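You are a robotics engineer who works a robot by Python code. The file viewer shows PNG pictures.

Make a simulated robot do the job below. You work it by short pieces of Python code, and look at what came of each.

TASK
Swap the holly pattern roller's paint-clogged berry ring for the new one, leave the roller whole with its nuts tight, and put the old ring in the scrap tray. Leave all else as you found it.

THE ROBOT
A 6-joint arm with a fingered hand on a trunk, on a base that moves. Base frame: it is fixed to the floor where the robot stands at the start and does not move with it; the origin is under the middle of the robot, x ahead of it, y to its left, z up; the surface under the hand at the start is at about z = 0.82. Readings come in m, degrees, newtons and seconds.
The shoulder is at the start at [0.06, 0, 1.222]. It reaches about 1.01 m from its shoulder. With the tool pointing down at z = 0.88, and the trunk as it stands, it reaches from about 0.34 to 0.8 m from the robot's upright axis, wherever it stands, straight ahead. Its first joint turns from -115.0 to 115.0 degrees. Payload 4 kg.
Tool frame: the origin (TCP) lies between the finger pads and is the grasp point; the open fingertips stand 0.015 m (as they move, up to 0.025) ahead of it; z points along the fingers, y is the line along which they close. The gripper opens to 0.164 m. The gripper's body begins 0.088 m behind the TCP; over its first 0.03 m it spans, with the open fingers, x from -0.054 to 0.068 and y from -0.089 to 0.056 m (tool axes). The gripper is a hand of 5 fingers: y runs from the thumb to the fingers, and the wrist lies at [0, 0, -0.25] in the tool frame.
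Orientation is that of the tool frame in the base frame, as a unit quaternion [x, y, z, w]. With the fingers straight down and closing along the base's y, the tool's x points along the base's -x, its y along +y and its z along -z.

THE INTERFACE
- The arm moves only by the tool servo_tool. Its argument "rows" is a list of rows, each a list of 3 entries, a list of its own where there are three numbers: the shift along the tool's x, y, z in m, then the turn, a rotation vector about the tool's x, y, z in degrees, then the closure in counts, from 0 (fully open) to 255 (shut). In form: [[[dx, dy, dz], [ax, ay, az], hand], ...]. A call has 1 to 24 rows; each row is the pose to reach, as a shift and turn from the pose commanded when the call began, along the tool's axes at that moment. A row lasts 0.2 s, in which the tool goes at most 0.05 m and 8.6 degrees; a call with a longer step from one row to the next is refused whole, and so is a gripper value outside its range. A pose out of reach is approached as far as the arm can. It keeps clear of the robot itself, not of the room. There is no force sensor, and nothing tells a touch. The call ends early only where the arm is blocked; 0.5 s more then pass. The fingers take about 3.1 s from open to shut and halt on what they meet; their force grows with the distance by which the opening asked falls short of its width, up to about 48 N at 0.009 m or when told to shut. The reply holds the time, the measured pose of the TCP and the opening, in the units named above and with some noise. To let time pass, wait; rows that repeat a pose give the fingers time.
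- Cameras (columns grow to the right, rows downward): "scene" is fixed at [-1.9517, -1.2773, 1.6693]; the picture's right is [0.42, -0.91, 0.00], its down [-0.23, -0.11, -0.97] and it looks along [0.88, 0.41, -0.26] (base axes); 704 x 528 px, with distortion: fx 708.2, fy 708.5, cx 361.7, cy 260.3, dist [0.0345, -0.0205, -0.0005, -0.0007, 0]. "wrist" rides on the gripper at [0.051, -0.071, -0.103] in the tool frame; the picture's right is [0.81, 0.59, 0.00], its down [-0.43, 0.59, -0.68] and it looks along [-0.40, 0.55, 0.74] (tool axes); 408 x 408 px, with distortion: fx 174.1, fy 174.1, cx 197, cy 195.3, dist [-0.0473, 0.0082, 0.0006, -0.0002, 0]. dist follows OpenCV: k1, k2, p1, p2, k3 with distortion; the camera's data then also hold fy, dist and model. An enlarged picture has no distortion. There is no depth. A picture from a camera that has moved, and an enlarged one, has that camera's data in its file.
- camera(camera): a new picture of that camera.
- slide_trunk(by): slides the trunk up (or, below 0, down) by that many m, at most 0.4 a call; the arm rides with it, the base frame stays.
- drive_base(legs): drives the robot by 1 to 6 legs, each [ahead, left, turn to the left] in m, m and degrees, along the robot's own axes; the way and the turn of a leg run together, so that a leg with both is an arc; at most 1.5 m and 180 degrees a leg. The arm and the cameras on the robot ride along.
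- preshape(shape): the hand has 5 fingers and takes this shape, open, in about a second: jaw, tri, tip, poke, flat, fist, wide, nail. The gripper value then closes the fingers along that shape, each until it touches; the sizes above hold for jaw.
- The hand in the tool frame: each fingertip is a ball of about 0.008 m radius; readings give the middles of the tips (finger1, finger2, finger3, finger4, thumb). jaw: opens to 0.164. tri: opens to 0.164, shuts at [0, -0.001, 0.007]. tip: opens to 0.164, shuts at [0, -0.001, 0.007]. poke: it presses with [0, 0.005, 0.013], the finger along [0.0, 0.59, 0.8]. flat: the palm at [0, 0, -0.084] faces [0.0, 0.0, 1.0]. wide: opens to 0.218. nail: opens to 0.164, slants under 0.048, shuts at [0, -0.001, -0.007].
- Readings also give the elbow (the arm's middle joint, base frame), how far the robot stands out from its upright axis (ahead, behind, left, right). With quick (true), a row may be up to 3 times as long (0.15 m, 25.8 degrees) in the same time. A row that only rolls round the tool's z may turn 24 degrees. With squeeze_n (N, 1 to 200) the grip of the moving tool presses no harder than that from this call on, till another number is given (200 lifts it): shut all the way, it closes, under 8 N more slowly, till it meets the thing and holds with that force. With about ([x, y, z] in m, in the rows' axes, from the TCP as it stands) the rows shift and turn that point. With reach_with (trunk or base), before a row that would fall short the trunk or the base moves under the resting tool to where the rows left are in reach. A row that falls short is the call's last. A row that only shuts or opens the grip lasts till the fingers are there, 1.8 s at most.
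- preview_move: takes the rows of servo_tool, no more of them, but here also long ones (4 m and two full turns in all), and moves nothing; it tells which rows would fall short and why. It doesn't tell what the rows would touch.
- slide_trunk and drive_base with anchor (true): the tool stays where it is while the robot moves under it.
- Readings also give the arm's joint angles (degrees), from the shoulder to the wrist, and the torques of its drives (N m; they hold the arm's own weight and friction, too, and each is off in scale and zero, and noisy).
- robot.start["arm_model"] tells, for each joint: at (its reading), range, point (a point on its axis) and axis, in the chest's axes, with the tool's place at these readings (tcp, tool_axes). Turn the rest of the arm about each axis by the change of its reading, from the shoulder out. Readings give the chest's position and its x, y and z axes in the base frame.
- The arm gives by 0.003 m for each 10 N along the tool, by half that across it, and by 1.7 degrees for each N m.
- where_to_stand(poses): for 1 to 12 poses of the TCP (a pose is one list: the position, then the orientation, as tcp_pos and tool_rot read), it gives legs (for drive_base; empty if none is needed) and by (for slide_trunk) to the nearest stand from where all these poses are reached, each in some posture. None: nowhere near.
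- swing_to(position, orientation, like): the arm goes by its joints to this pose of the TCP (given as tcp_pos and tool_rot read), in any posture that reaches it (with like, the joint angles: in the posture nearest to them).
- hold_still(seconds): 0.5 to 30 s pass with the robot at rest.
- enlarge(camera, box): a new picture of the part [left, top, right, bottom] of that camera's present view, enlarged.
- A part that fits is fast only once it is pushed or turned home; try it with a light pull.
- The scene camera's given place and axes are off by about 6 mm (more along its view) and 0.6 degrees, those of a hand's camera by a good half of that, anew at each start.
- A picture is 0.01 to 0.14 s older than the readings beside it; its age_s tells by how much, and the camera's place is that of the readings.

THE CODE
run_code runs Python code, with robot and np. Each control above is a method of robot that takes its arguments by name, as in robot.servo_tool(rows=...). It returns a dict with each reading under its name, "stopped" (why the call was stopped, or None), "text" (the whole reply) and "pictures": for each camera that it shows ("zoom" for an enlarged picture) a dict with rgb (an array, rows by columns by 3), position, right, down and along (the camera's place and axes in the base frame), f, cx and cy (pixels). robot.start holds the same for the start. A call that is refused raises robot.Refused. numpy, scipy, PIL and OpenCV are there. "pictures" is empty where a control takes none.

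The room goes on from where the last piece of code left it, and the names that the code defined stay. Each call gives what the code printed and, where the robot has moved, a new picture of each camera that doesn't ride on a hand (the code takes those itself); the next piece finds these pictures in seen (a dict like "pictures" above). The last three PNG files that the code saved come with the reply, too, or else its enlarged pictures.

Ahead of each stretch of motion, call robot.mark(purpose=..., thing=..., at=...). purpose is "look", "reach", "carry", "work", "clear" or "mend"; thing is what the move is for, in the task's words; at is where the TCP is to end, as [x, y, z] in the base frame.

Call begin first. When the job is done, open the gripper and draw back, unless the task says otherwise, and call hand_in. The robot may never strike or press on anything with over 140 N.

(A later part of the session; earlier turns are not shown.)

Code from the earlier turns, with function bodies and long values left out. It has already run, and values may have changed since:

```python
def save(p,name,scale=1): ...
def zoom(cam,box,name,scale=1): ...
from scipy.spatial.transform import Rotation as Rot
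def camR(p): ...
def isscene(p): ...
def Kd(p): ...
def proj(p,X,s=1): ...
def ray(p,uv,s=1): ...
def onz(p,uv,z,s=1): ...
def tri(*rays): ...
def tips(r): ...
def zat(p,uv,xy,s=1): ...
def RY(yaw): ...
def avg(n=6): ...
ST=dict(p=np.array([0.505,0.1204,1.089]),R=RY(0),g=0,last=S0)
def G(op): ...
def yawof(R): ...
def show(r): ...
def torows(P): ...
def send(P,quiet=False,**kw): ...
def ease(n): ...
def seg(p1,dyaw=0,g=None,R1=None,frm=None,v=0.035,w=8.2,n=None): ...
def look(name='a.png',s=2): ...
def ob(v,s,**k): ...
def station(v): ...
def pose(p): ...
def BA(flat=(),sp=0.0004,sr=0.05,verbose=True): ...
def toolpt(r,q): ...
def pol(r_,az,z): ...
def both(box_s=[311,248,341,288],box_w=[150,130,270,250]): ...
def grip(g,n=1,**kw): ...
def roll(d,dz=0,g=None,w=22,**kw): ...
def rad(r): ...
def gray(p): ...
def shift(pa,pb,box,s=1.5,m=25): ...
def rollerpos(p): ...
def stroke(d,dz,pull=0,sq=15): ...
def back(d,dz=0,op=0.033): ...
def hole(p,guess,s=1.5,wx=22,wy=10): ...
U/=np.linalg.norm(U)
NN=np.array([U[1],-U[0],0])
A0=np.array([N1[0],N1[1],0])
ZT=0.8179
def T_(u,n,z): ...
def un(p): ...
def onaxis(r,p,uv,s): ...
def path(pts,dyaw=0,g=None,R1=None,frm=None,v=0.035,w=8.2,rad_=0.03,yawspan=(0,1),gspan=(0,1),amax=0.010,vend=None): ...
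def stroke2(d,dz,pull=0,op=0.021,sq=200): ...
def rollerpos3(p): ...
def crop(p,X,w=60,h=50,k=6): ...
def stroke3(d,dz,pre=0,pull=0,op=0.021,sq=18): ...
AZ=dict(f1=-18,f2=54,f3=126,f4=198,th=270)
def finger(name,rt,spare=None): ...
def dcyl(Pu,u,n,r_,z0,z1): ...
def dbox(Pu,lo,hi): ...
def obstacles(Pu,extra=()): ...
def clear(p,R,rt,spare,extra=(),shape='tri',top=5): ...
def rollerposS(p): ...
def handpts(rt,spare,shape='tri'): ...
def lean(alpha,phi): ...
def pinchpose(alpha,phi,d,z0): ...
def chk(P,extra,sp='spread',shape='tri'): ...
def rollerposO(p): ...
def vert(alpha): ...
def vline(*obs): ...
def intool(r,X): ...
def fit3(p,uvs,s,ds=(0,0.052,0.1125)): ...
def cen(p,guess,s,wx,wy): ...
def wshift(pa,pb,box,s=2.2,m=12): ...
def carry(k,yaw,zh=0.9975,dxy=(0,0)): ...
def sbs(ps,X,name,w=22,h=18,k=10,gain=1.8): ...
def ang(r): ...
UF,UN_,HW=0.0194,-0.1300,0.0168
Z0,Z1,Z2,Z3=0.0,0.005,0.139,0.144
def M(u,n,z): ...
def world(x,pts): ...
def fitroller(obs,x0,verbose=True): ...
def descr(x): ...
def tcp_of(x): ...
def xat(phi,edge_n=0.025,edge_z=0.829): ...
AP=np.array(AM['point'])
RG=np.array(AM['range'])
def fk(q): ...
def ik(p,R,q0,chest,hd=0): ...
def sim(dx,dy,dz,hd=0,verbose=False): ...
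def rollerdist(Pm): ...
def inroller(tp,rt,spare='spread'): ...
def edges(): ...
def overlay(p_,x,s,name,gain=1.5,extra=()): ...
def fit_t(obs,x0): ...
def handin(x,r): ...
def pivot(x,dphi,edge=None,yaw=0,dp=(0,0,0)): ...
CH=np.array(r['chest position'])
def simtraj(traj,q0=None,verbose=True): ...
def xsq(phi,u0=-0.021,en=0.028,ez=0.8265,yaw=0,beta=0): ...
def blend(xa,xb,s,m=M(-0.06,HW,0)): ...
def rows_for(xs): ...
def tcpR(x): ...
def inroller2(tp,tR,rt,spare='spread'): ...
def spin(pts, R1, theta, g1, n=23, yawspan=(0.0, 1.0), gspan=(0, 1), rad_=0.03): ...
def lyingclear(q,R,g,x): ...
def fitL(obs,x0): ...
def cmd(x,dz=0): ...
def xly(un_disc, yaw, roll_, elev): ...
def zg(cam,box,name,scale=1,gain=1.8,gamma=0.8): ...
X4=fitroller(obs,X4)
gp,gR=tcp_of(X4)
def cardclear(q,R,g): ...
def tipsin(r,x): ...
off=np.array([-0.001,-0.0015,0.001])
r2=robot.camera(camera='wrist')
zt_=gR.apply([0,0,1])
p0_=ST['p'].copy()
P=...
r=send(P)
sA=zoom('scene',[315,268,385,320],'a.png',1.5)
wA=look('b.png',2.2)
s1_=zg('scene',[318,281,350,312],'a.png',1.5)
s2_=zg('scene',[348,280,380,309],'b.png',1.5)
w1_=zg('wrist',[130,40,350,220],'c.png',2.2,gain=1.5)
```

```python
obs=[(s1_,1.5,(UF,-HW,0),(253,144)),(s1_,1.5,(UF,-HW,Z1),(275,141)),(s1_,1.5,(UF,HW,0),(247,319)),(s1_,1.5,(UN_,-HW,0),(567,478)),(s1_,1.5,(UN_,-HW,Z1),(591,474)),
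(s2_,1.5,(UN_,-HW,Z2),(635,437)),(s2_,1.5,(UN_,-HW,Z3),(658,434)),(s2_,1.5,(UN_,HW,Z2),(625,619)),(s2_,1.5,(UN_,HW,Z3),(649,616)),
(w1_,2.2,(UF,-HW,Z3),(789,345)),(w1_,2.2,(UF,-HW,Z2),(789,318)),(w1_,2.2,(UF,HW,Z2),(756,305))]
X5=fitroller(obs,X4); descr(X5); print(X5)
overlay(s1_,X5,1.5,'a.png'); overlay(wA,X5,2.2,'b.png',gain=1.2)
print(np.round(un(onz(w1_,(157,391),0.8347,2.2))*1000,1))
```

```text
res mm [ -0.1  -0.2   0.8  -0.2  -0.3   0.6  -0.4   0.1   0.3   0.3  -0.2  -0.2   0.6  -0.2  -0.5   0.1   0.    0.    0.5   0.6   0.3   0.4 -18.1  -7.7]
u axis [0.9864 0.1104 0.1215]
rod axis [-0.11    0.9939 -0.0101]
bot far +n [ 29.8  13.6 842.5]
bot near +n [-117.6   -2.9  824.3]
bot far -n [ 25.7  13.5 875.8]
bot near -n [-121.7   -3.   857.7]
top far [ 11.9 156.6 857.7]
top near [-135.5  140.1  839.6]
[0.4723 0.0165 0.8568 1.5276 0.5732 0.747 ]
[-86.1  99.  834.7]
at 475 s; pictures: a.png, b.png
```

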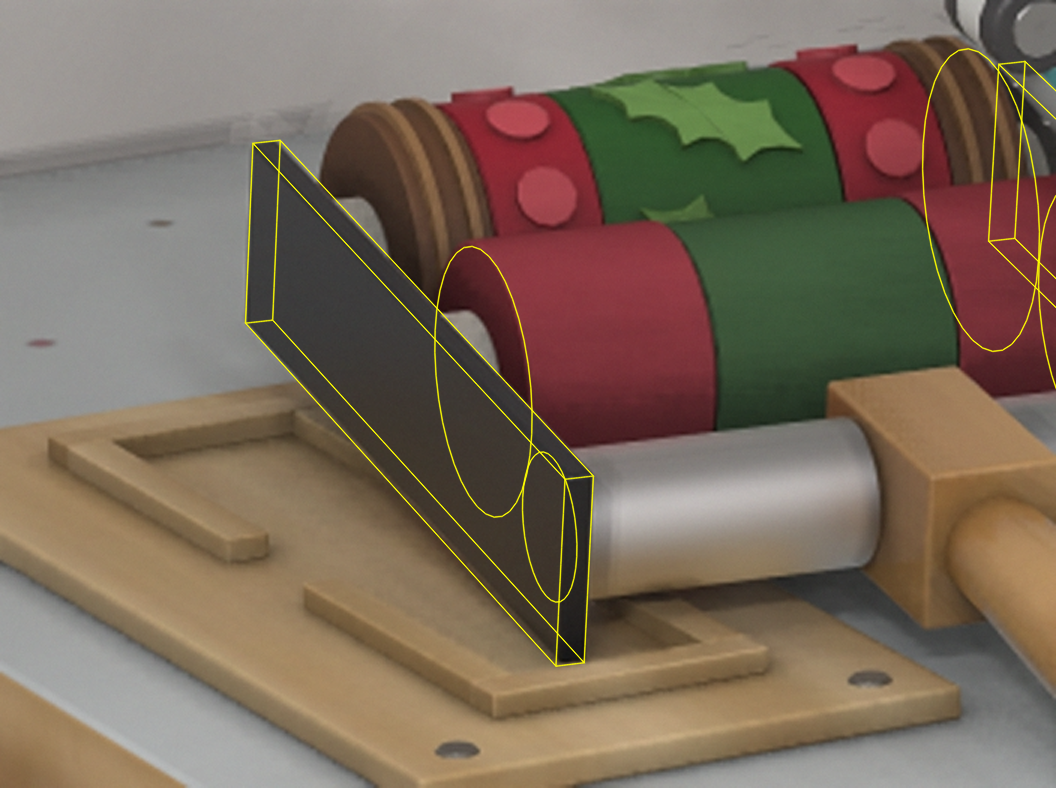

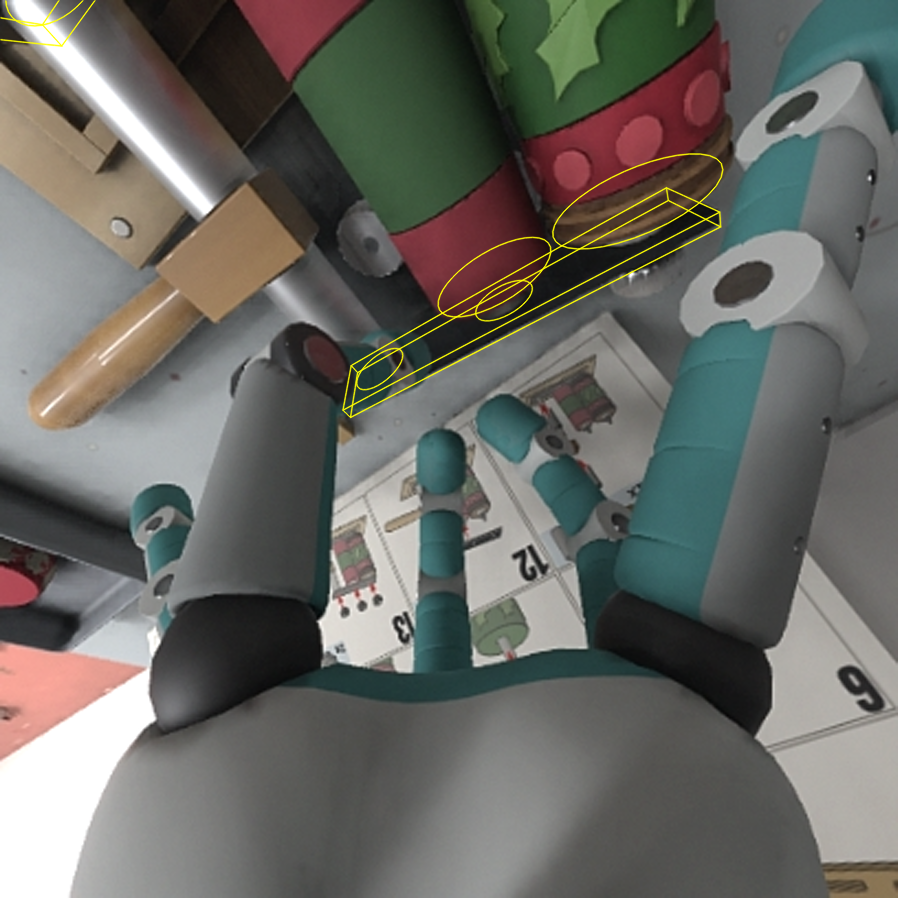

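```python
print(RG); print(AP.round(3)); print(CH, r['chest position'])
print(AZ)
def gripR(psi,lean=0,tilt=0):
    # tool in roller frame (M coords: x=u, y=-n, z=a); thumb direction (cos psi,-sin psi) in (u,a)
    p_=np.radians(psi); y=-np.array([np.cos(p_),0,-np.sin(p_)]); z=np.array([0,-1.,0]); x=np.cross(y,z)
    R=Rot.from_matrix(np.array([x,y,z]).T)
    return Rot.from_euler('z',lean,degrees=True)*Rot.from_euler('x',tilt,degrees=True)*R
print(gripR(90,5).as_matrix().round(3)); print(gripR(30,10,10).as_matrix().round(3))
def tc(x,p_,R_): return world(x,p_)[0], Rot.from_rotvec(x[3:6])*R_
Cp=M(-0.115,-0.002,0.133); CR=gripR(30,8,0)
CH0=np.array(r['chest position'])
for dch in [(0,0,0),(0,0,-0.1),(0,0,-0.2),(0,0,-0.3),(0,0.15,0),(0,0.15,-0.2),(0,0.3,0),(0,-0.15,-0.2)]:
    CH=CH0+dch; q0=np.array(r['joint angles']); q0[6]+=60
    Q=simtraj([tc(xsq(ph,0,0.0175,0.8235),Cp,CR) for ph in np.arange(3,91,5.8)],q0,verbose=False)
    print(dch,'\n',np.round(Q[[0,5,10,13,15]]))
CH=CH0
```

```text
[[-112.  112.]
 [ -18.  155.]
 [   0.    0.]
 [   2.  147.]
 [-164.  164.]
 [ -81.   81.]
 [-172.  172.]]
[[ 0.059 -0.001 -0.1  ]
 [ 0.059 -0.002  0.   ]
 [ 0.081  0.004  0.104]
 [ 0.17   0.028  0.336]
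 [ 0.292  0.06   0.288]
 [ 0.503  0.116  0.12 ]
 [ 0.503  0.116  0.05 ]]
[-0.2218  0.001   1.0028] [-0.2212, 0.0016, 1.0025]
{'f1': -18, 'f2': 54, 'f3': 126, 'f4': 198, 'th': 270}
[[ 0.996 -0.     0.087]
 [ 0.087  0.    -0.996]
 [ 0.     1.     0.   ]]
[[ 0.519 -0.838  0.171]
 [-0.061 -0.236 -0.97 ]
 [ 0.853  0.492 -0.174]]
(0, 0, 0) 
 [[  16.   47.   66.    7.   62.   76.    0.]
 [  11.   23.  100.  -13.   24.   93.    0.]
 [   3.   12.  126. -127.   26.  206.    0.]
 [  -3.   14.  136. -142.   53.  223.    0.]
 [  -6.   20.  140. -144.   73.  228.    0.]]
(0, 0, -0.1) 
 [[  16.   42.   59.    7.   73.   78.    0.]
 [  11.   17.   94.   -9.   37.   88.    0.]
 [   3.    2.  121.  -95.   21.  171.    0.]
 [  -3.   -0.  134. -131.   41.  207.    0.]
 [  -6.    3.  140. -139.   60.  217.    0.]]
(0, 0, -0.2) 
 [[  16.   43.   44.    6.   88.   79.    0.]
 [  11.   15.   83.   -7.   50.   86.    0.]
 [   3.   -4.  112.  -60.   24.  134.    0.]
 [  -3.   -9.  127. -113.   33.  185.    0.]
 [  -6.   -9.  135. -130.   48.  201.    0.]]
(0, 0, -0.3) 
 [[  16.   53.   12.    7.  107.   82.    8.]
 [  11.   75.  -43.   -6.  115.   78.    0.]
 [   3.   90.  -76.  -22.  106.   70.    0.]
 [  -3.  100.  -92.  -30.   95.   66.    0.]
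 [  -6.  109. -102.  -35.   84.   64.    0.]]
(0, 0.15, 0) 
 [[  28.   59.   43.    8.   73.   66.    0.]
 [  26.   30.   90.    5.   27.   64.    0.]
 [  23.   16.  120. -168.   17.  234.    0.]
 [  20.   16.  132. -170.   47.  236.    0.]
 [  19.   21.  137. -170.   69.  236.    0.]]
(0, 0.15, -0.2) 
 [[  28.   61.   12.    8.   99.   70.   10.]
 [  26.   23.   71.    3.   53.   67.    0.]
 [  22.    1.  106.  -19.   12.   85.    0.]
 [  20.   -6.  123. -155.   17.  219.    0.]
 [  19.   -7.  132. -165.   36.  227.    0.]]
(0, 0.3, 0) 
 [[  37.   77.   12.    8.   80.   58.   19.]
 [  38.   43.   69.   15.   37.   47.    0.]
 [  38.   26.  105.  139.   15.  -81.    0.]
 [  38.   24.  119.  164.   43. -109.    0.]
 [  39.   28.  124.  168.   63. -115.    0.]]
(0, -0.15, -0.2) 
 [[   3.   36.   55.    5.   82.   92.    0.]
 [  -5.   14.   84.  -17.   53.  106.    0.]
 [ -18.   -1.  109.  -67.   42.  149.    0.]
 [ -25.   -3.  121.  -97.   52.  177.    0.]
 [ -29.   -2.  127. -110.   64.  190.    0.]]
at 475 s; pictures: none, as the robot has not moved
```

```python
CH=CH0
def pivtraj(Cp,CR,phs,u0=0,en=0.0175,ez=0.8235): return [tc(xsq(ph,u0,en,ez),Cp,CR) for ph in phs]
for lam in (10,14,16,18,22):
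    CR=gripR(30,lam,0); tr=pivtraj(Cp,CR,np.linspace(3,90,23))
    q0=np.array(r['joint angles']); q0[6]+=60
    Q=simtraj(pivtraj(Cp,CR,np.linspace(3,90,88)),q0,verbose=False); i=np.abs(Q[:,4]).argmin()
    print(lam,'min j6',np.round(Q[i]),'phi',3+i,'end',np.round(Q[-1]))
    pv=robot.preview_move(rows=torows([(q,R,ST['g']) for q,R in tr])); print(pv['text'][:700])
```

```text
10 min j6 [  8.  16. 114. -68.  11. 146.   0.] phi 46 end [  -5.   19.  141. -147.   73.  229.    0.]
would fall short: row 14, 15, 16, 17, 18, 19, 20, 21, 22, 23 (row 14: joint 6 at its end (1 is at the shoulder); short by 0.009 m and 4.0 degrees; another posture of the arm reaches the last pose; with reach_with the robot looks for a place from which the rows are in reach)
fingertips at the last pose, as now bent (base frame): [[0.417, 0.004, 1.036], [0.39, -0.09, 0.978], [0.384, -0.101, 0.955], [0.368, -0.096, 0.842], [0.403, -0.065, 0.946]]
14 min j6 [ 10.  15. 115. -66.   5. 143.   0.] phi 46 end [  -2.   19.  142. -154.   72.  232.    0.]
would fall short: row 12, 13, 14, 15, 16, 17, 18, 19, 20, 21, 22, 23 (row 12: the arm can't take that pose from this posture; short by 0.006 m and 2.0 degrees; another posture of the arm reaches the last pose; with reach_with the robot looks for a place from which the rows are in reach)
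fingertips at the last pose, as now bent (base frame): [[0.411, 0.006, 1.036], [0.391, -0.089, 0.978], [0.386, -0.102, 0.955], [0.369, -0.098, 0.842], [0.402, -0.064, 0.946]]
16 min j6 [ 11.  15. 116. -61.   2. 137.   0.] phi 46 end [  -1.   18.  143. -158.   72.  233.    0.]
would fall short: row 12, 13, 14, 15, 16, 17, 18, 19, 20, 21, 22, 23 (row 12: the arm can't take that pose from this posture; short by 0.005 m and 2.0 degrees; another posture of the arm reaches the last pose; with reach_with the robot looks for a place from which the rows are in reach)
fingertips at the last pose, as now bent (base frame): [[0.408, 0.007, 1.036], [0.391, -0.089, 0.978], [0.387, -0.102, 0.955], [0.37, -0.098, 0.842], [0.402, -0.063, 0.946]]
18 min j6 [ 12.  15. 116.  70.   1.   6.   0.] phi 46 end [   1.   18.  143.  198.   72. -126.    0.]
would fall short: row 13, 14, 15 (row 13: the arm can't take that pose from this posture; short by 0.009 m and 4.0 degrees; another posture of the arm reaches the last pose; with reach_with the robot looks for a place from which the rows are in reach)
fingertips at the last pose, as now bent (base frame): [[0.405, 0.007, 1.036], [0.392, -0.089, 0.978], [0.388, -0.102, 0.955], [0.371, -0.099, 0.842], [0.401, -0.063, 0.946]]
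22 min j6 [ 15.  15. 117. 103.   6. -28.   0.] phi 46 end [   4.   18.  144.  191.   72. -123.    0.]
would fall short: row 12, 13, 14, 15, 16, 17, 18, 19, 20, 21, 22, 23 (row 12: the arm can't take that pose from this posture; short by 0.005 m and 2.0 degrees; another posture of the arm reaches the last pose; with reach_with the robot looks for a place from which the rows are in reach)
fingertips at the last pose, as now bent (base frame): [[0.399, 0.008, 1.036], [0.392, -0.089, 0.978], [0.389, -0.102, 0.955], [0.372, -0.1, 0.842], [0.4, -0.062, 0.946]]
at 475 s; pictures: scene
```

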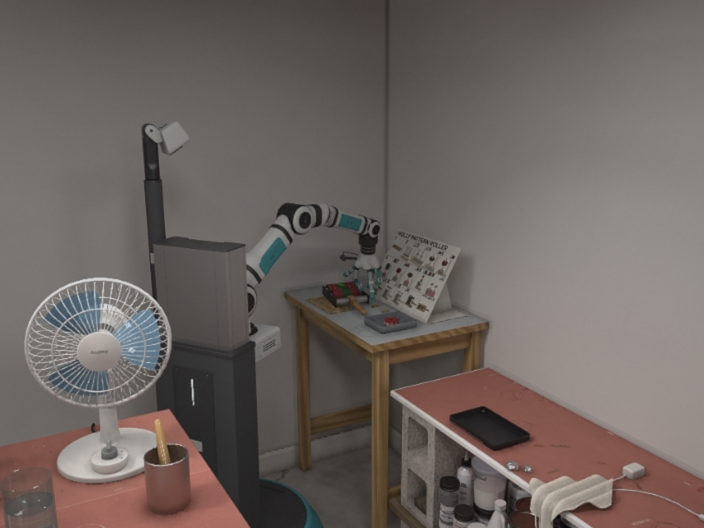

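```python
# card plane from the wrist picture: bottom corner
print('card corner',np.round(un(onz(w1_,(578,510),ZT,2.2))*1000,1),np.round(un(onz(w1_,(100,835),ZT,2.2))*1000,1))
def rdist(Pm):
    D=rollerdist(Pm); D['bot']=dbox(Pm,[UN_,-HW,Z0],[UF,HW,Z1]); D['handle']=dbox(Pm,[-0.25,-0.012,0.06],[-0.13,0.012,0.084]); return D
def envdist(W):
    Pu=np.stack([(W-A0)@U,(W-A0)@NN,W[:,2]],1)
    return dict(table=Pu[:,2]-ZT,card=(0.207-Pu[:,1])*0.866+(Pu[:,2]-ZT)*0.5,plate=dbox(Pu,[-0.162,-0.05,ZT],[0.05,0.05,0.8235]),rim=dbox(Pu,[-0.139,-0.0255,ZT],[0.027,0.0255,0.8287]),
      blk=dbox(Pu,[-0.170,0.133,ZT],[-0.160,0.166,ZT+0.008]),nut3=dcyl(Pu,-0.086,0.099,0.0125,ZT,0.8347))
def report(x,p_,R_,rt,spare='spread',rr_=0.009):
    tp,tR=tc(x,p_,R_); out=[]
    for n_,(Q,r_) in handpts(rt,spare,'tri').items():
        if n_ not in('cam','palm'): r_=rr_
        D=rdist((p_+R_.apply(Q))*[1,-1,1]); D.update(envdist(tp+tR.apply(Q)))
        L_=sorted((round(float(d.min()-r_)*1000,1),k) for k,d in D.items())[:3]
        out.append((n_,np.round((p_+R_.apply(Q[-1]))*[1000,-1000,1000],1).tolist() if n_ in AZ else '',L_))
    return out
for psi,lam,p_ in [(30,10,M(-0.114,-0.003,0.133))]:
    for rt in (0.030,0.026,0.023,0.020):
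        print(psi,lam,rt)
        for l in report(X5,p_,gripR(psi,lam,0),rt): print('   ',l)
```

```text
card corner [-17.  202.8 817.9] [-210.8  200.6  817.9]
30 10 0.03
    ('f1', [-29.4, -28.1, 212.0], [(11.4, 'card'), (49.2, 'nut1'), (52.1, 'table')])
    ('f2', [-124.8, 6.0, 160.4], [(4.1, 'stud3'), (7.2, 'table'), (7.4, 'bar')])
    ('f3', [-142.2, 9.1, 129.9], [(2.3, 'table'), (5.8, 'blk'), (6.2, 'bar')])
    ('f4', [-139.9, -8.6, 17.6], [(7.0, 'bot'), (7.7, 'post'), (10.4, 'rim')])
    ('th', [-87.2, -0.6, 118.0], [(2.2, 'ink'), (3.3, 'post'), (4.6, 'nut3')])
    ('cam', '', [(80.7, 'ink'), (85.5, 'brown'), (85.7, 'bar')])
    ('palm', '', [(71.6, 'hblock'), (71.7, 'bar'), (72.0, 'handle')])
30 10 0.026
    ('f1', [-29.4, -28.1, 212.0], [(11.4, 'card'), (49.2, 'nut1'), (52.1, 'table')])
    ('f2', [-123.2, 5.7, 156.8], [(1.1, 'stud3'), (3.8, 'bar'), (7.7, 'table')])
    ('f3', [-138.2, 8.4, 130.3], [(3.0, 'bar'), (3.5, 'table'), (6.1, 'post')])
    ('f4', [-139.9, -8.6, 17.6], [(7.0, 'bot'), (7.7, 'post'), (10.4, 'rim')])
    ('th', [-90.6, -0.0, 120.0], [(-0.1, 'post'), (5.0, 'ink'), (5.5, 'nut3')])
    ('cam', '', [(80.7, 'ink'), (85.5, 'brown'), (85.7, 'bar')])
    ('palm', '', [(71.6, 'hblock'), (71.7, 'bar'), (72.0, 'handle')])
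30 10 0.023
    ('f1', [-29.4, -28.1, 212.0], [(11.4, 'card'), (49.2, 'nut1'), (52.1, 'table')])
    ('f2', [-122.0, 5.5, 154.0], [(-0.6, 'stud3'), (1.0, 'bar'), (6.0, 'post')])
    ('f3', [-135.3, 7.9, 130.6], [(0.9, 'bar'), (3.1, 'post'), (4.3, 'table')])
    ('f4', [-139.9, -8.6, 17.6], [(7.0, 'bot'), (7.7, 'post'), (10.4, 'rim')])
    ('th', [-93.2, 0.4, 121.5], [(-2.7, 'post'), (6.6, 'nut3'), (7.1, 'ink')])
    ('cam', '', [(80.7, 'ink'), (85.5, 'brown'), (85.7, 'bar')])
    ('palm', '', [(71.6, 'hblock'), (71.7, 'bar'), (72.0, 'handle')])
30 10 0.02
    ('f1', [-29.4, -28.1, 212.0], [(11.4, 'card'), (49.2, 'nut1'), (52.1, 'table')])
    ('f2', [-120.8, 5.3, 151.3], [(-1.7, 'bar'), (-1.7, 'stud3'), (3.3, 'post')])
    ('f3', [-132.4, 7.3, 130.9], [(-0.6, 'bar'), (0.2, 'post'), (5.2, 'table')])
    ('f4', [-139.9, -8.6, 17.6], [(7.0, 'bot'), (7.7, 'post'), (10.4, 'rim')])
    ('th', [-95.7, 0.9, 123.0], [(-5.2, 'post'), (7.0, 'bar'), (8.1, 'nut3')])
    ('cam', '', [(80.7, 'ink'), (85.5, 'brown'), (85.7, 'bar')])
    ('palm', '', [(71.6, 'hblock'), (71.7, 'bar'), (72.0, 'handle')])
at 475 s; pictures: none, as the robot has not moved
```

```python
off=np.array([-0.0016,-0.0024,0.0012])
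Cp=M(-0.1145,-0.0035,0.1335); CR=gripR(30,10,0)
gp,gR=tc(X5,Cp,CR); zt_=gR.apply([0,0,1]); hv=gp-zt_*0.036-off
print(np.round(un(gp)*1000,1),np.round([zt_@U,zt_@NN,zt_[2]],3))
P=path([ST['p']+[0,0,0.010],hv+[0,0,0.012],hv],R1=gR,g=G(0.044),v=0.02,rad_=0.01,w=7,yawspan=(0.1,0.9),gspan=(0.1,0.9))
R5=Rot.from_rotvec(X5[3:6])
def worst(q,R,g,x):
    Rr=Rot.from_rotvec(x[3:6]); L_=report(x,Rr.inv().apply(q+off-x[:3]),Rr.inv()*R,0.008+0.082*(1-g/255),rr_=0.0102)
    return min((l[2][0],l[0]) for l in L_)
print(len(P),[worst(*q,X5) for q in P])
if min(worst(*q,X5)[0][0] for q in P)>4:
    robot.mark(purpose='mend',thing='holly pattern roller',at=[float(v) for v in gp])
    r=send(P); print(r['fingertips'])
    sA=zoom('scene',[315,268,385,320],'a.png',1.5); wA=look('b.png',2.2)
    overlay(sA,X5,1.5,'a.png'); overlay(wA,X5,2.2,'b.png',gain=1.2)
```

```text
[-119.5  131.4  845. ] [ 0.291  0.023 -0.956]
12 [((14.3, 'bar'), 'th'), ((18.7, 'bar'), 'th'), ((21.3, 'bar'), 'th'), ((20.2, 'bar'), 'f3'), ((17.9, 'bar'), 'f3'), ((15.9, 'bar'), 'f3'), ((14.4, 'bar'), 'f3'), ((14.4, 'bar'), 'f3'), ((15.3, 'bar'), 'f3'), ((16.0, 'bar'), 'f3'), ((14.4, 'bar'), 'f2'), ((11.3, 'bar'), 'f2')]
t 478.1 stop None tcp [0.4891, -0.1655, 0.879] err mm [-1.2 -2.4  0.8] rot err [ 0.23  0.3  -0.17] open 0.043
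  j [20.0, 40.3, 0.0, 73.5, 18.3, 61.8, 73.8] tq [0.72, -24.79, 0.81, -8.57, 0.67, -0.21, -0.14]
[[0.1126, -0.0357, -0.0101], [0.0181, 0.0238, 0.0069], [-0.0166, 0.0238, 0.007], [-0.1129, -0.0371, -0.0114], [0.0, -0.0296, 0.0071]]
at 478 s; pictures: scene, a.png, b.png
```

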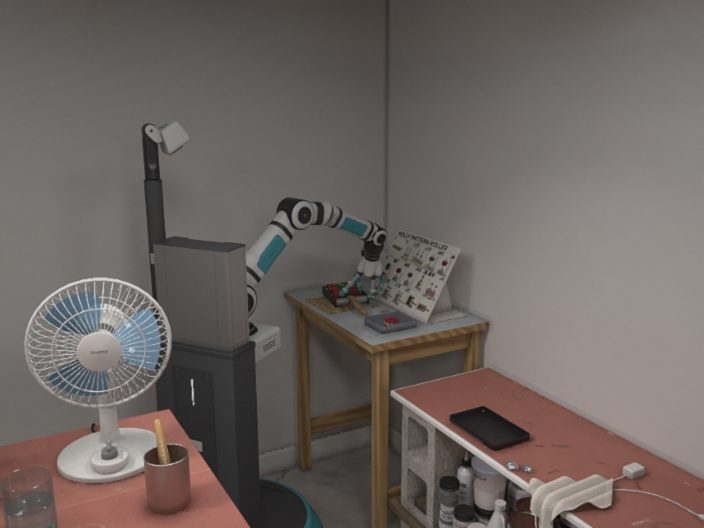

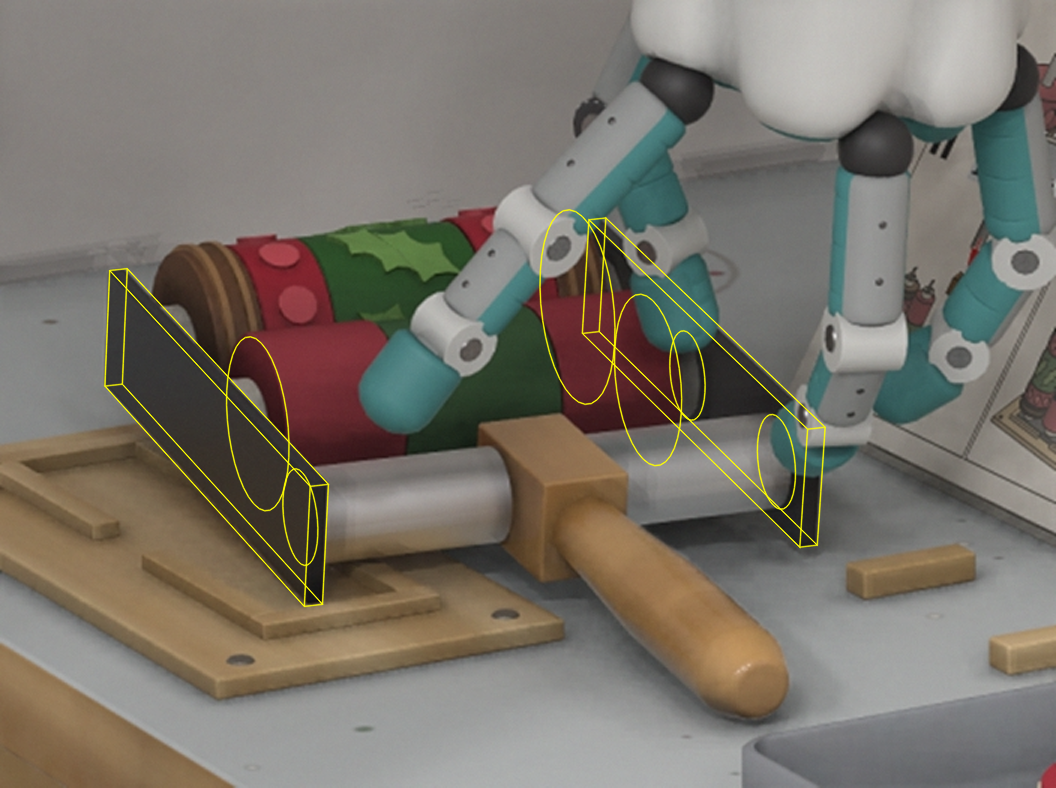

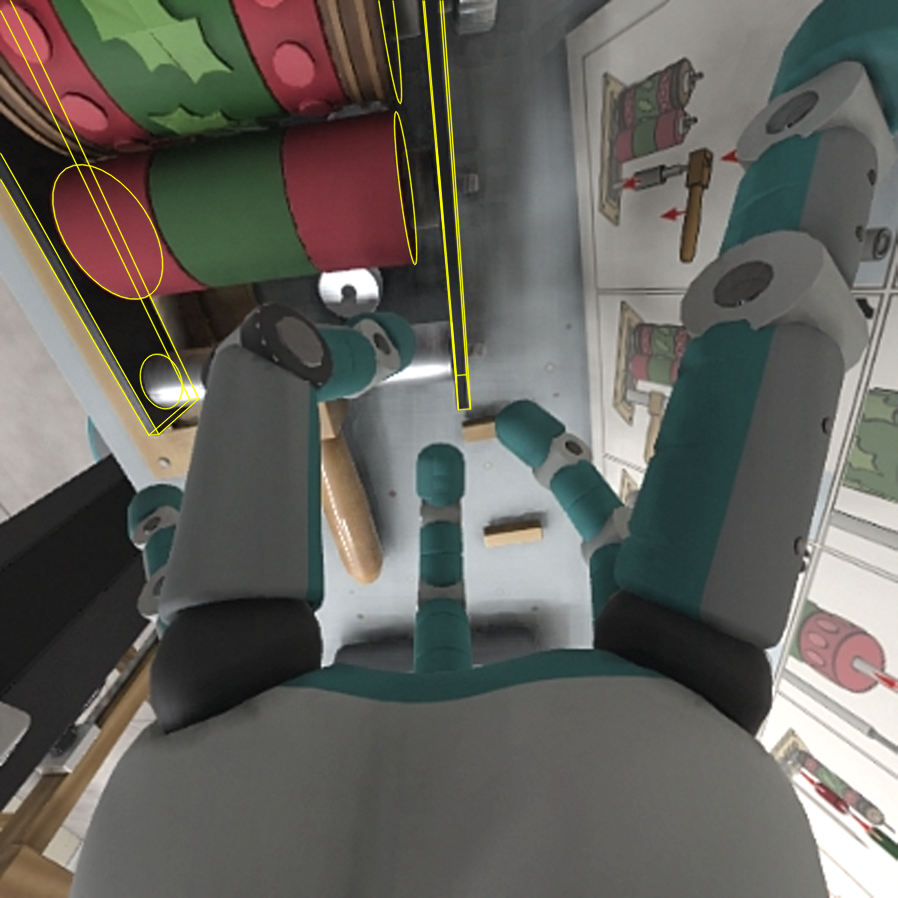

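```python
wz=zg('wrist',[140,110,240,210],'b.png',2.2,gain=1.5)
overlay(wz,X5,2.2,'c.png',gain=1.8)
for lam in np.arange(15.5,20.1,0.5):
    CR_=gripR(30,lam,0); tr=pivtraj(Cp,CR_,np.linspace(10,90,24))
    pv=robot.preview_move(rows=torows([(q-off,R,ST['g']) for q,R in tr])); print(lam,pv['text'].split('\n')[0][:200])
```

```text
15.5 would fall short: row 12, 13, 14, 15, 16, 17, 18, 19, 20, 21, 22, 23, 24 (row 12: the arm can't take that pose from this posture; short by 0.006 m and 3.0 degrees; another posture of the arm reaches t
16.0 would fall short: row 12, 13, 14, 15, 16, 17, 18, 19, 20, 21, 22, 23, 24 (row 12: the arm can't take that pose from this posture; short by 0.006 m and 3.0 degrees; another posture of the arm reaches t
16.5 would fall short: row 12, 13, 14, 15, 16, 17, 18, 19, 20, 21, 22, 23, 24 (row 12: the arm can't take that pose from this posture; short by 0.007 m and 3.0 degrees; another posture of the arm reaches t
17.0 would fall short: row 12, 13, 14, 15, 16, 17, 18, 19, 20, 21, 22, 23, 24 (row 12: the arm can't take that pose from this posture; short by 0.006 m and 3.0 degrees; another posture of the arm reaches t
17.5 every row is in reach
18.0 every row is in reach
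18.5 would fall short: row 12, 13, 14, 15, 16, 17, 18, 19, 20, 21, 22, 23, 24 (row 12: the arm can't take that pose from this posture; short by 0.006 m and 3.0 degrees; another posture of the arm reaches t
19.0 would fall short: row 12, 13, 14, 15, 16, 17, 18, 19, 20, 21, 22, 23, 24 (row 12: the arm can't take that pose from this posture; short by 0.007 m and 3.0 degrees; another posture of the arm reaches t
19.5 would fall short: row 12, 13, 14, 15, 16, 17, 18, 19, 20, 21, 22, 23, 24 (row 12: the arm can't take that pose from this posture; short by 0.006 m and 3.0 degrees; another posture of the arm reaches t
20.0 would fall short: row 12, 13, 14, 15, 16, 17, 18, 19, 20, 21, 22, 23, 24 (row 12: the arm can't take that pose from this posture; short by 0.006 m and 3.0 degrees; another posture of the arm reaches t
at 478 s; pictures: scene, b.png, c.png
```

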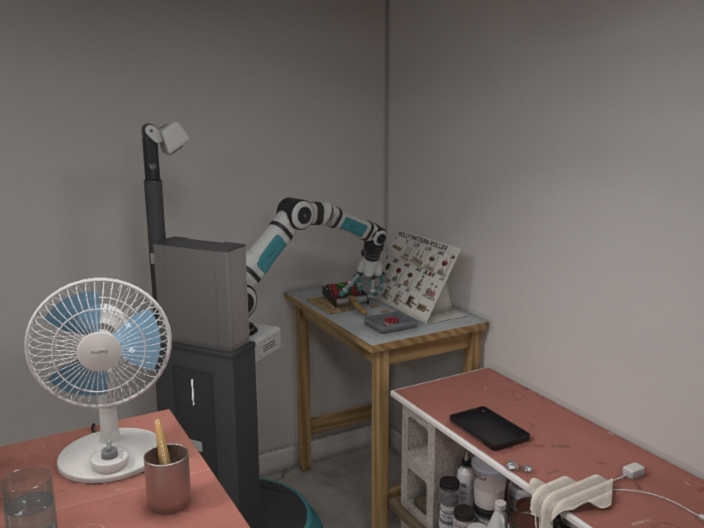

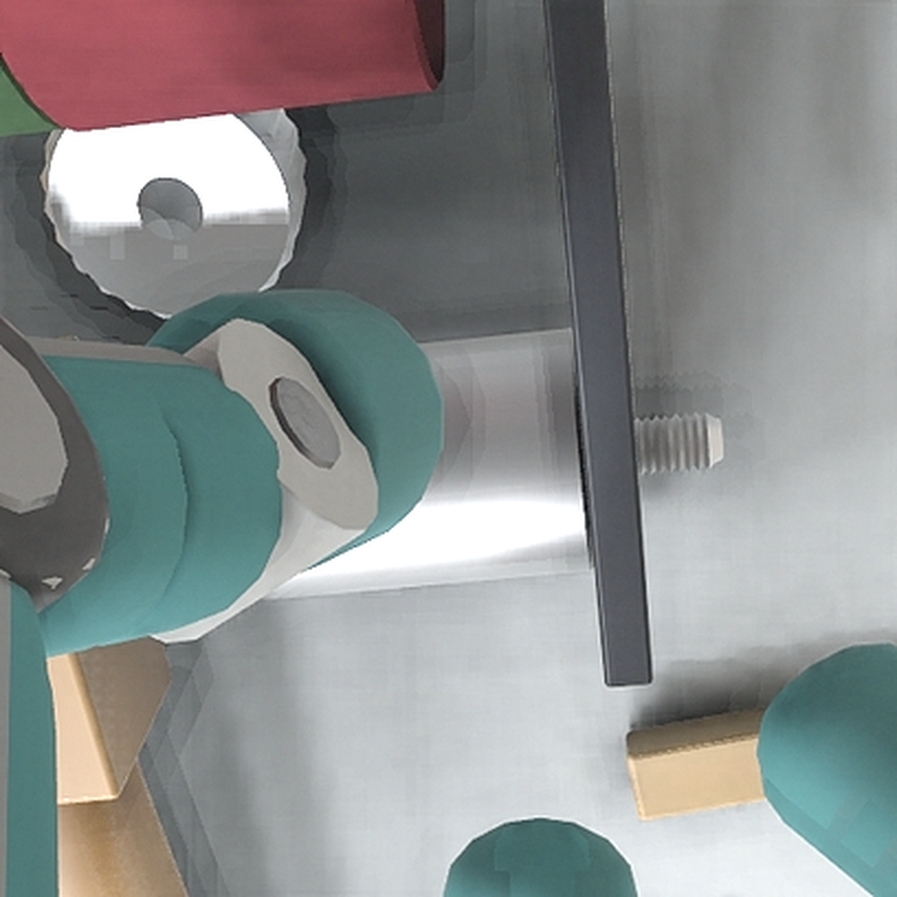

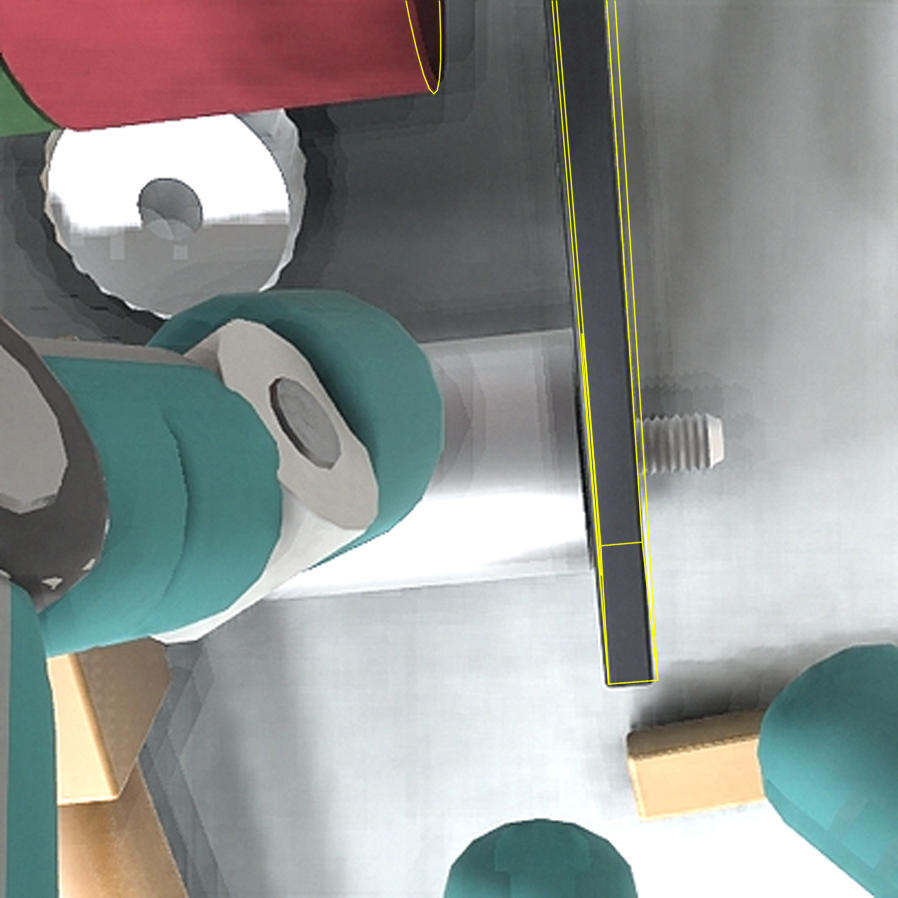

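```python
P=seg(gp-off,v=0.009); print([worst(*q,X5) for q in P])
r=send(P); print(tipsin(r,X5)); print(r['fingertips'])
sA=zg('scene',[344,276,384,309],'a.png',1.5); wz=zg('wrist',[140,110,260,230],'b.png',2.2,gain=1.4)
```

```text
[((10.2, 'bar'), 'f2'), ((7.8, 'bar'), 'f2'), ((6.7, 'bar'), 'f2'), ((3.9, 'post'), 'th'), ((1.8, 'post'), 'th'), ((1.5, 'post'), 'th'), ((1.5, 'table'), 'f3')]
t 480.0 stop None tcp [0.4958, -0.1573, 0.8449] err mm [-1.2 -2.3  1.1] rot err [0.19 0.17 0.05] open 0.043
  j [19.0, 42.9, 0.0, 74.2, 18.9, 58.2, 73.3] tq [1.43, -25.24, 0.64, -8.31, 0.66, -0.15, -0.12]
[[ -29.7  -28.6  212.1]
 [-124.3    5.6  161.2]
 [-142.2    9.2  130.1]
 [-140.1  -10.8   17.4]
 [ -87.7   -0.9  118.9]]
[[0.1117, -0.0367, -0.0105], [0.0181, 0.0238, 0.0069], [-0.018, 0.024, 0.0075], [-0.1129, -0.0371, -0.0114], [0.0, -0.0296, 0.0071]]
at 480 s; pictures: scene, a.png, b.png
```

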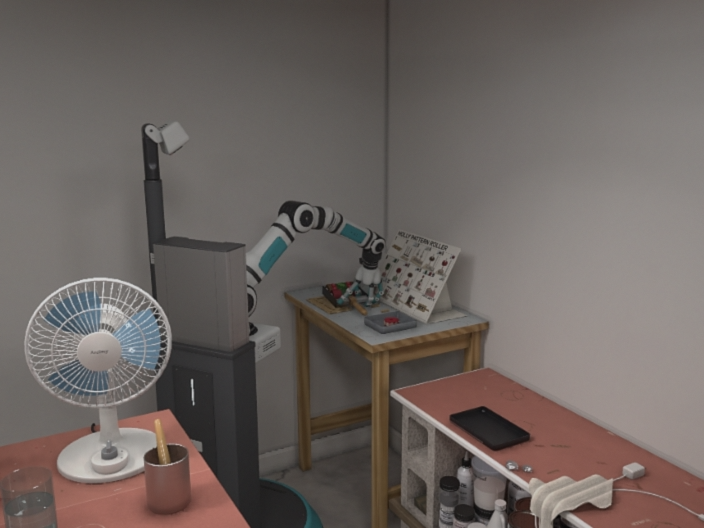

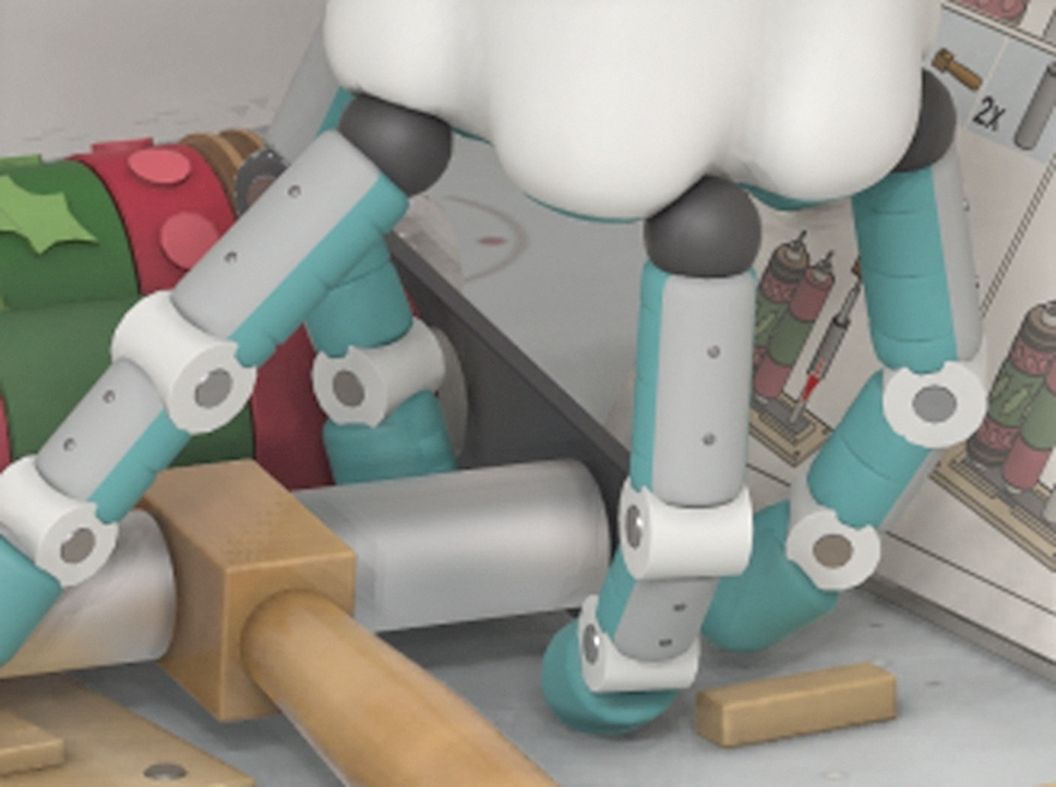

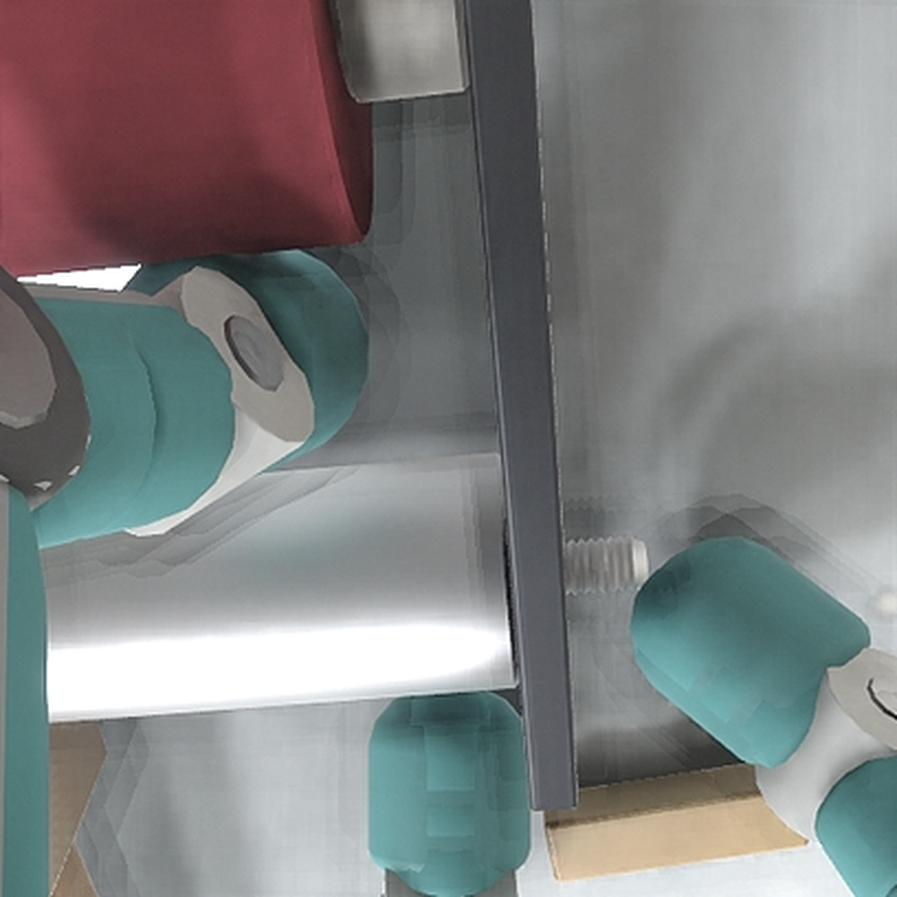

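```python
r=send([(ST['p'],ST['R'],G(0.016))],squeeze_n=24); print(r['fingertips']); print(tipsin(r,X5)); print(rad(r),ang(r))
sA=zg('scene',[344,276,384,309],'a.png',1.5); wz=zg('wrist',[140,110,260,230],'b.png',2.2,gain=1.4)
```

```text
t 481.5 stop None tcp [0.496, -0.1575, 0.8454] err mm [-1.  -2.5  1.6] rot err [ 0.23  0.3  -0.17] open 0.0283
  j [19.1, 43.0, 0.0, 73.9, 18.9, 58.6, 73.6] tq [1.02, -23.91, 0.78, -7.6, 0.47, 0.09, -0.19]
[[0.0977, -0.0333, 0.0005], [0.006, 0.0137, 0.003], [-0.0162, 0.0147, 0.0049], [-0.1007, -0.0325, -0.0021], [0.0, -0.0141, 0.0025]]
[[ -37.8  -16.4  202.3]
 [-122.4    0.7  145.9]
 [-133.8    4.5  127.2]
 [-136.    -2.7   30.4]
 [-101.6   -3.5  127. ]]
(array([103.2,  15. ,  21.9, 105.8,  14.1]), array([ 0.5,  3. ,  4.9, -2.1,  2.5])) [-0.8 12.3 11.8 -0.1  0. ]
at 482 s; pictures: scene, a.png, b.png
```

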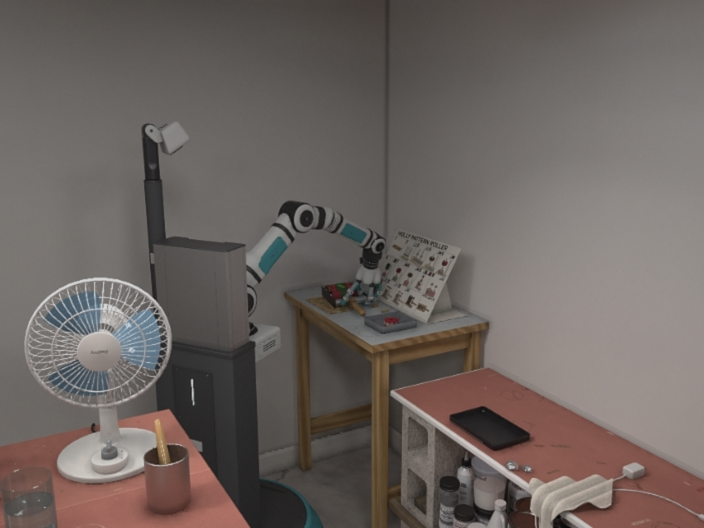

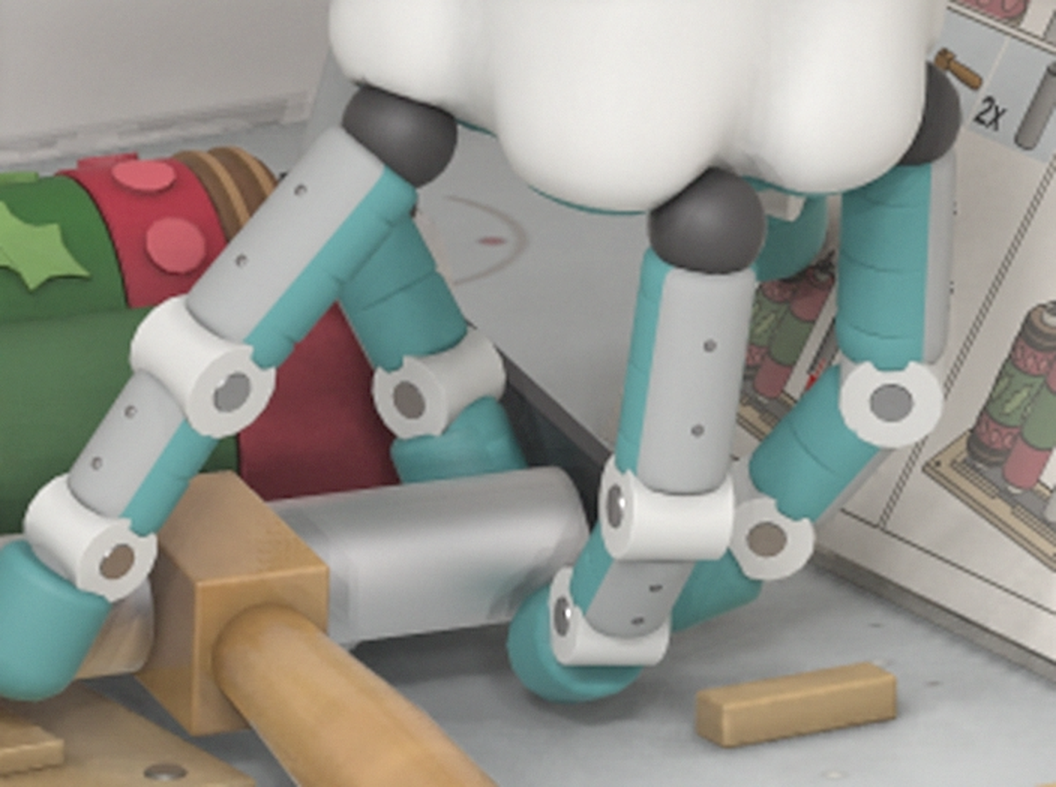

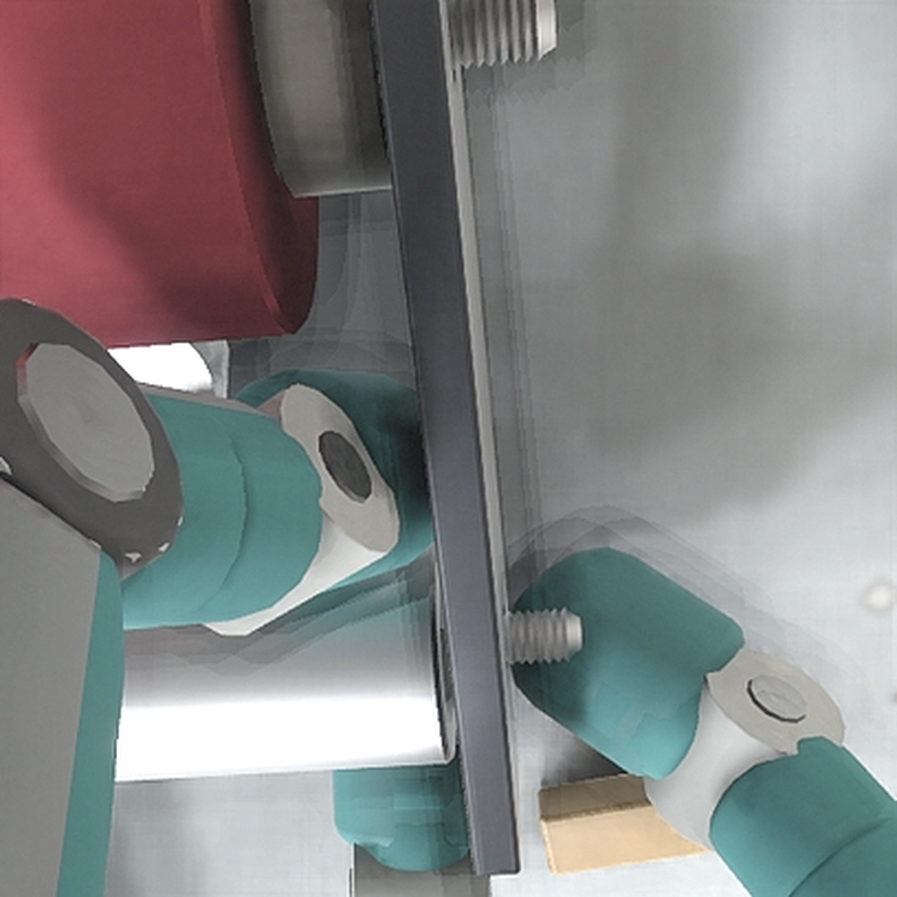

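```python
s1_=zg('scene',[318,281,350,312],'a.png',1.5); wA=look('b.png',2.2); overlay(wA,X5,2.2,'b.png',gain=1.5); w1_=zg('wrist',[120,0,300,180],'c.png',2.2,gain=1.5)
```

```text
at 482 s; pictures: a.png, b.png, c.png
```

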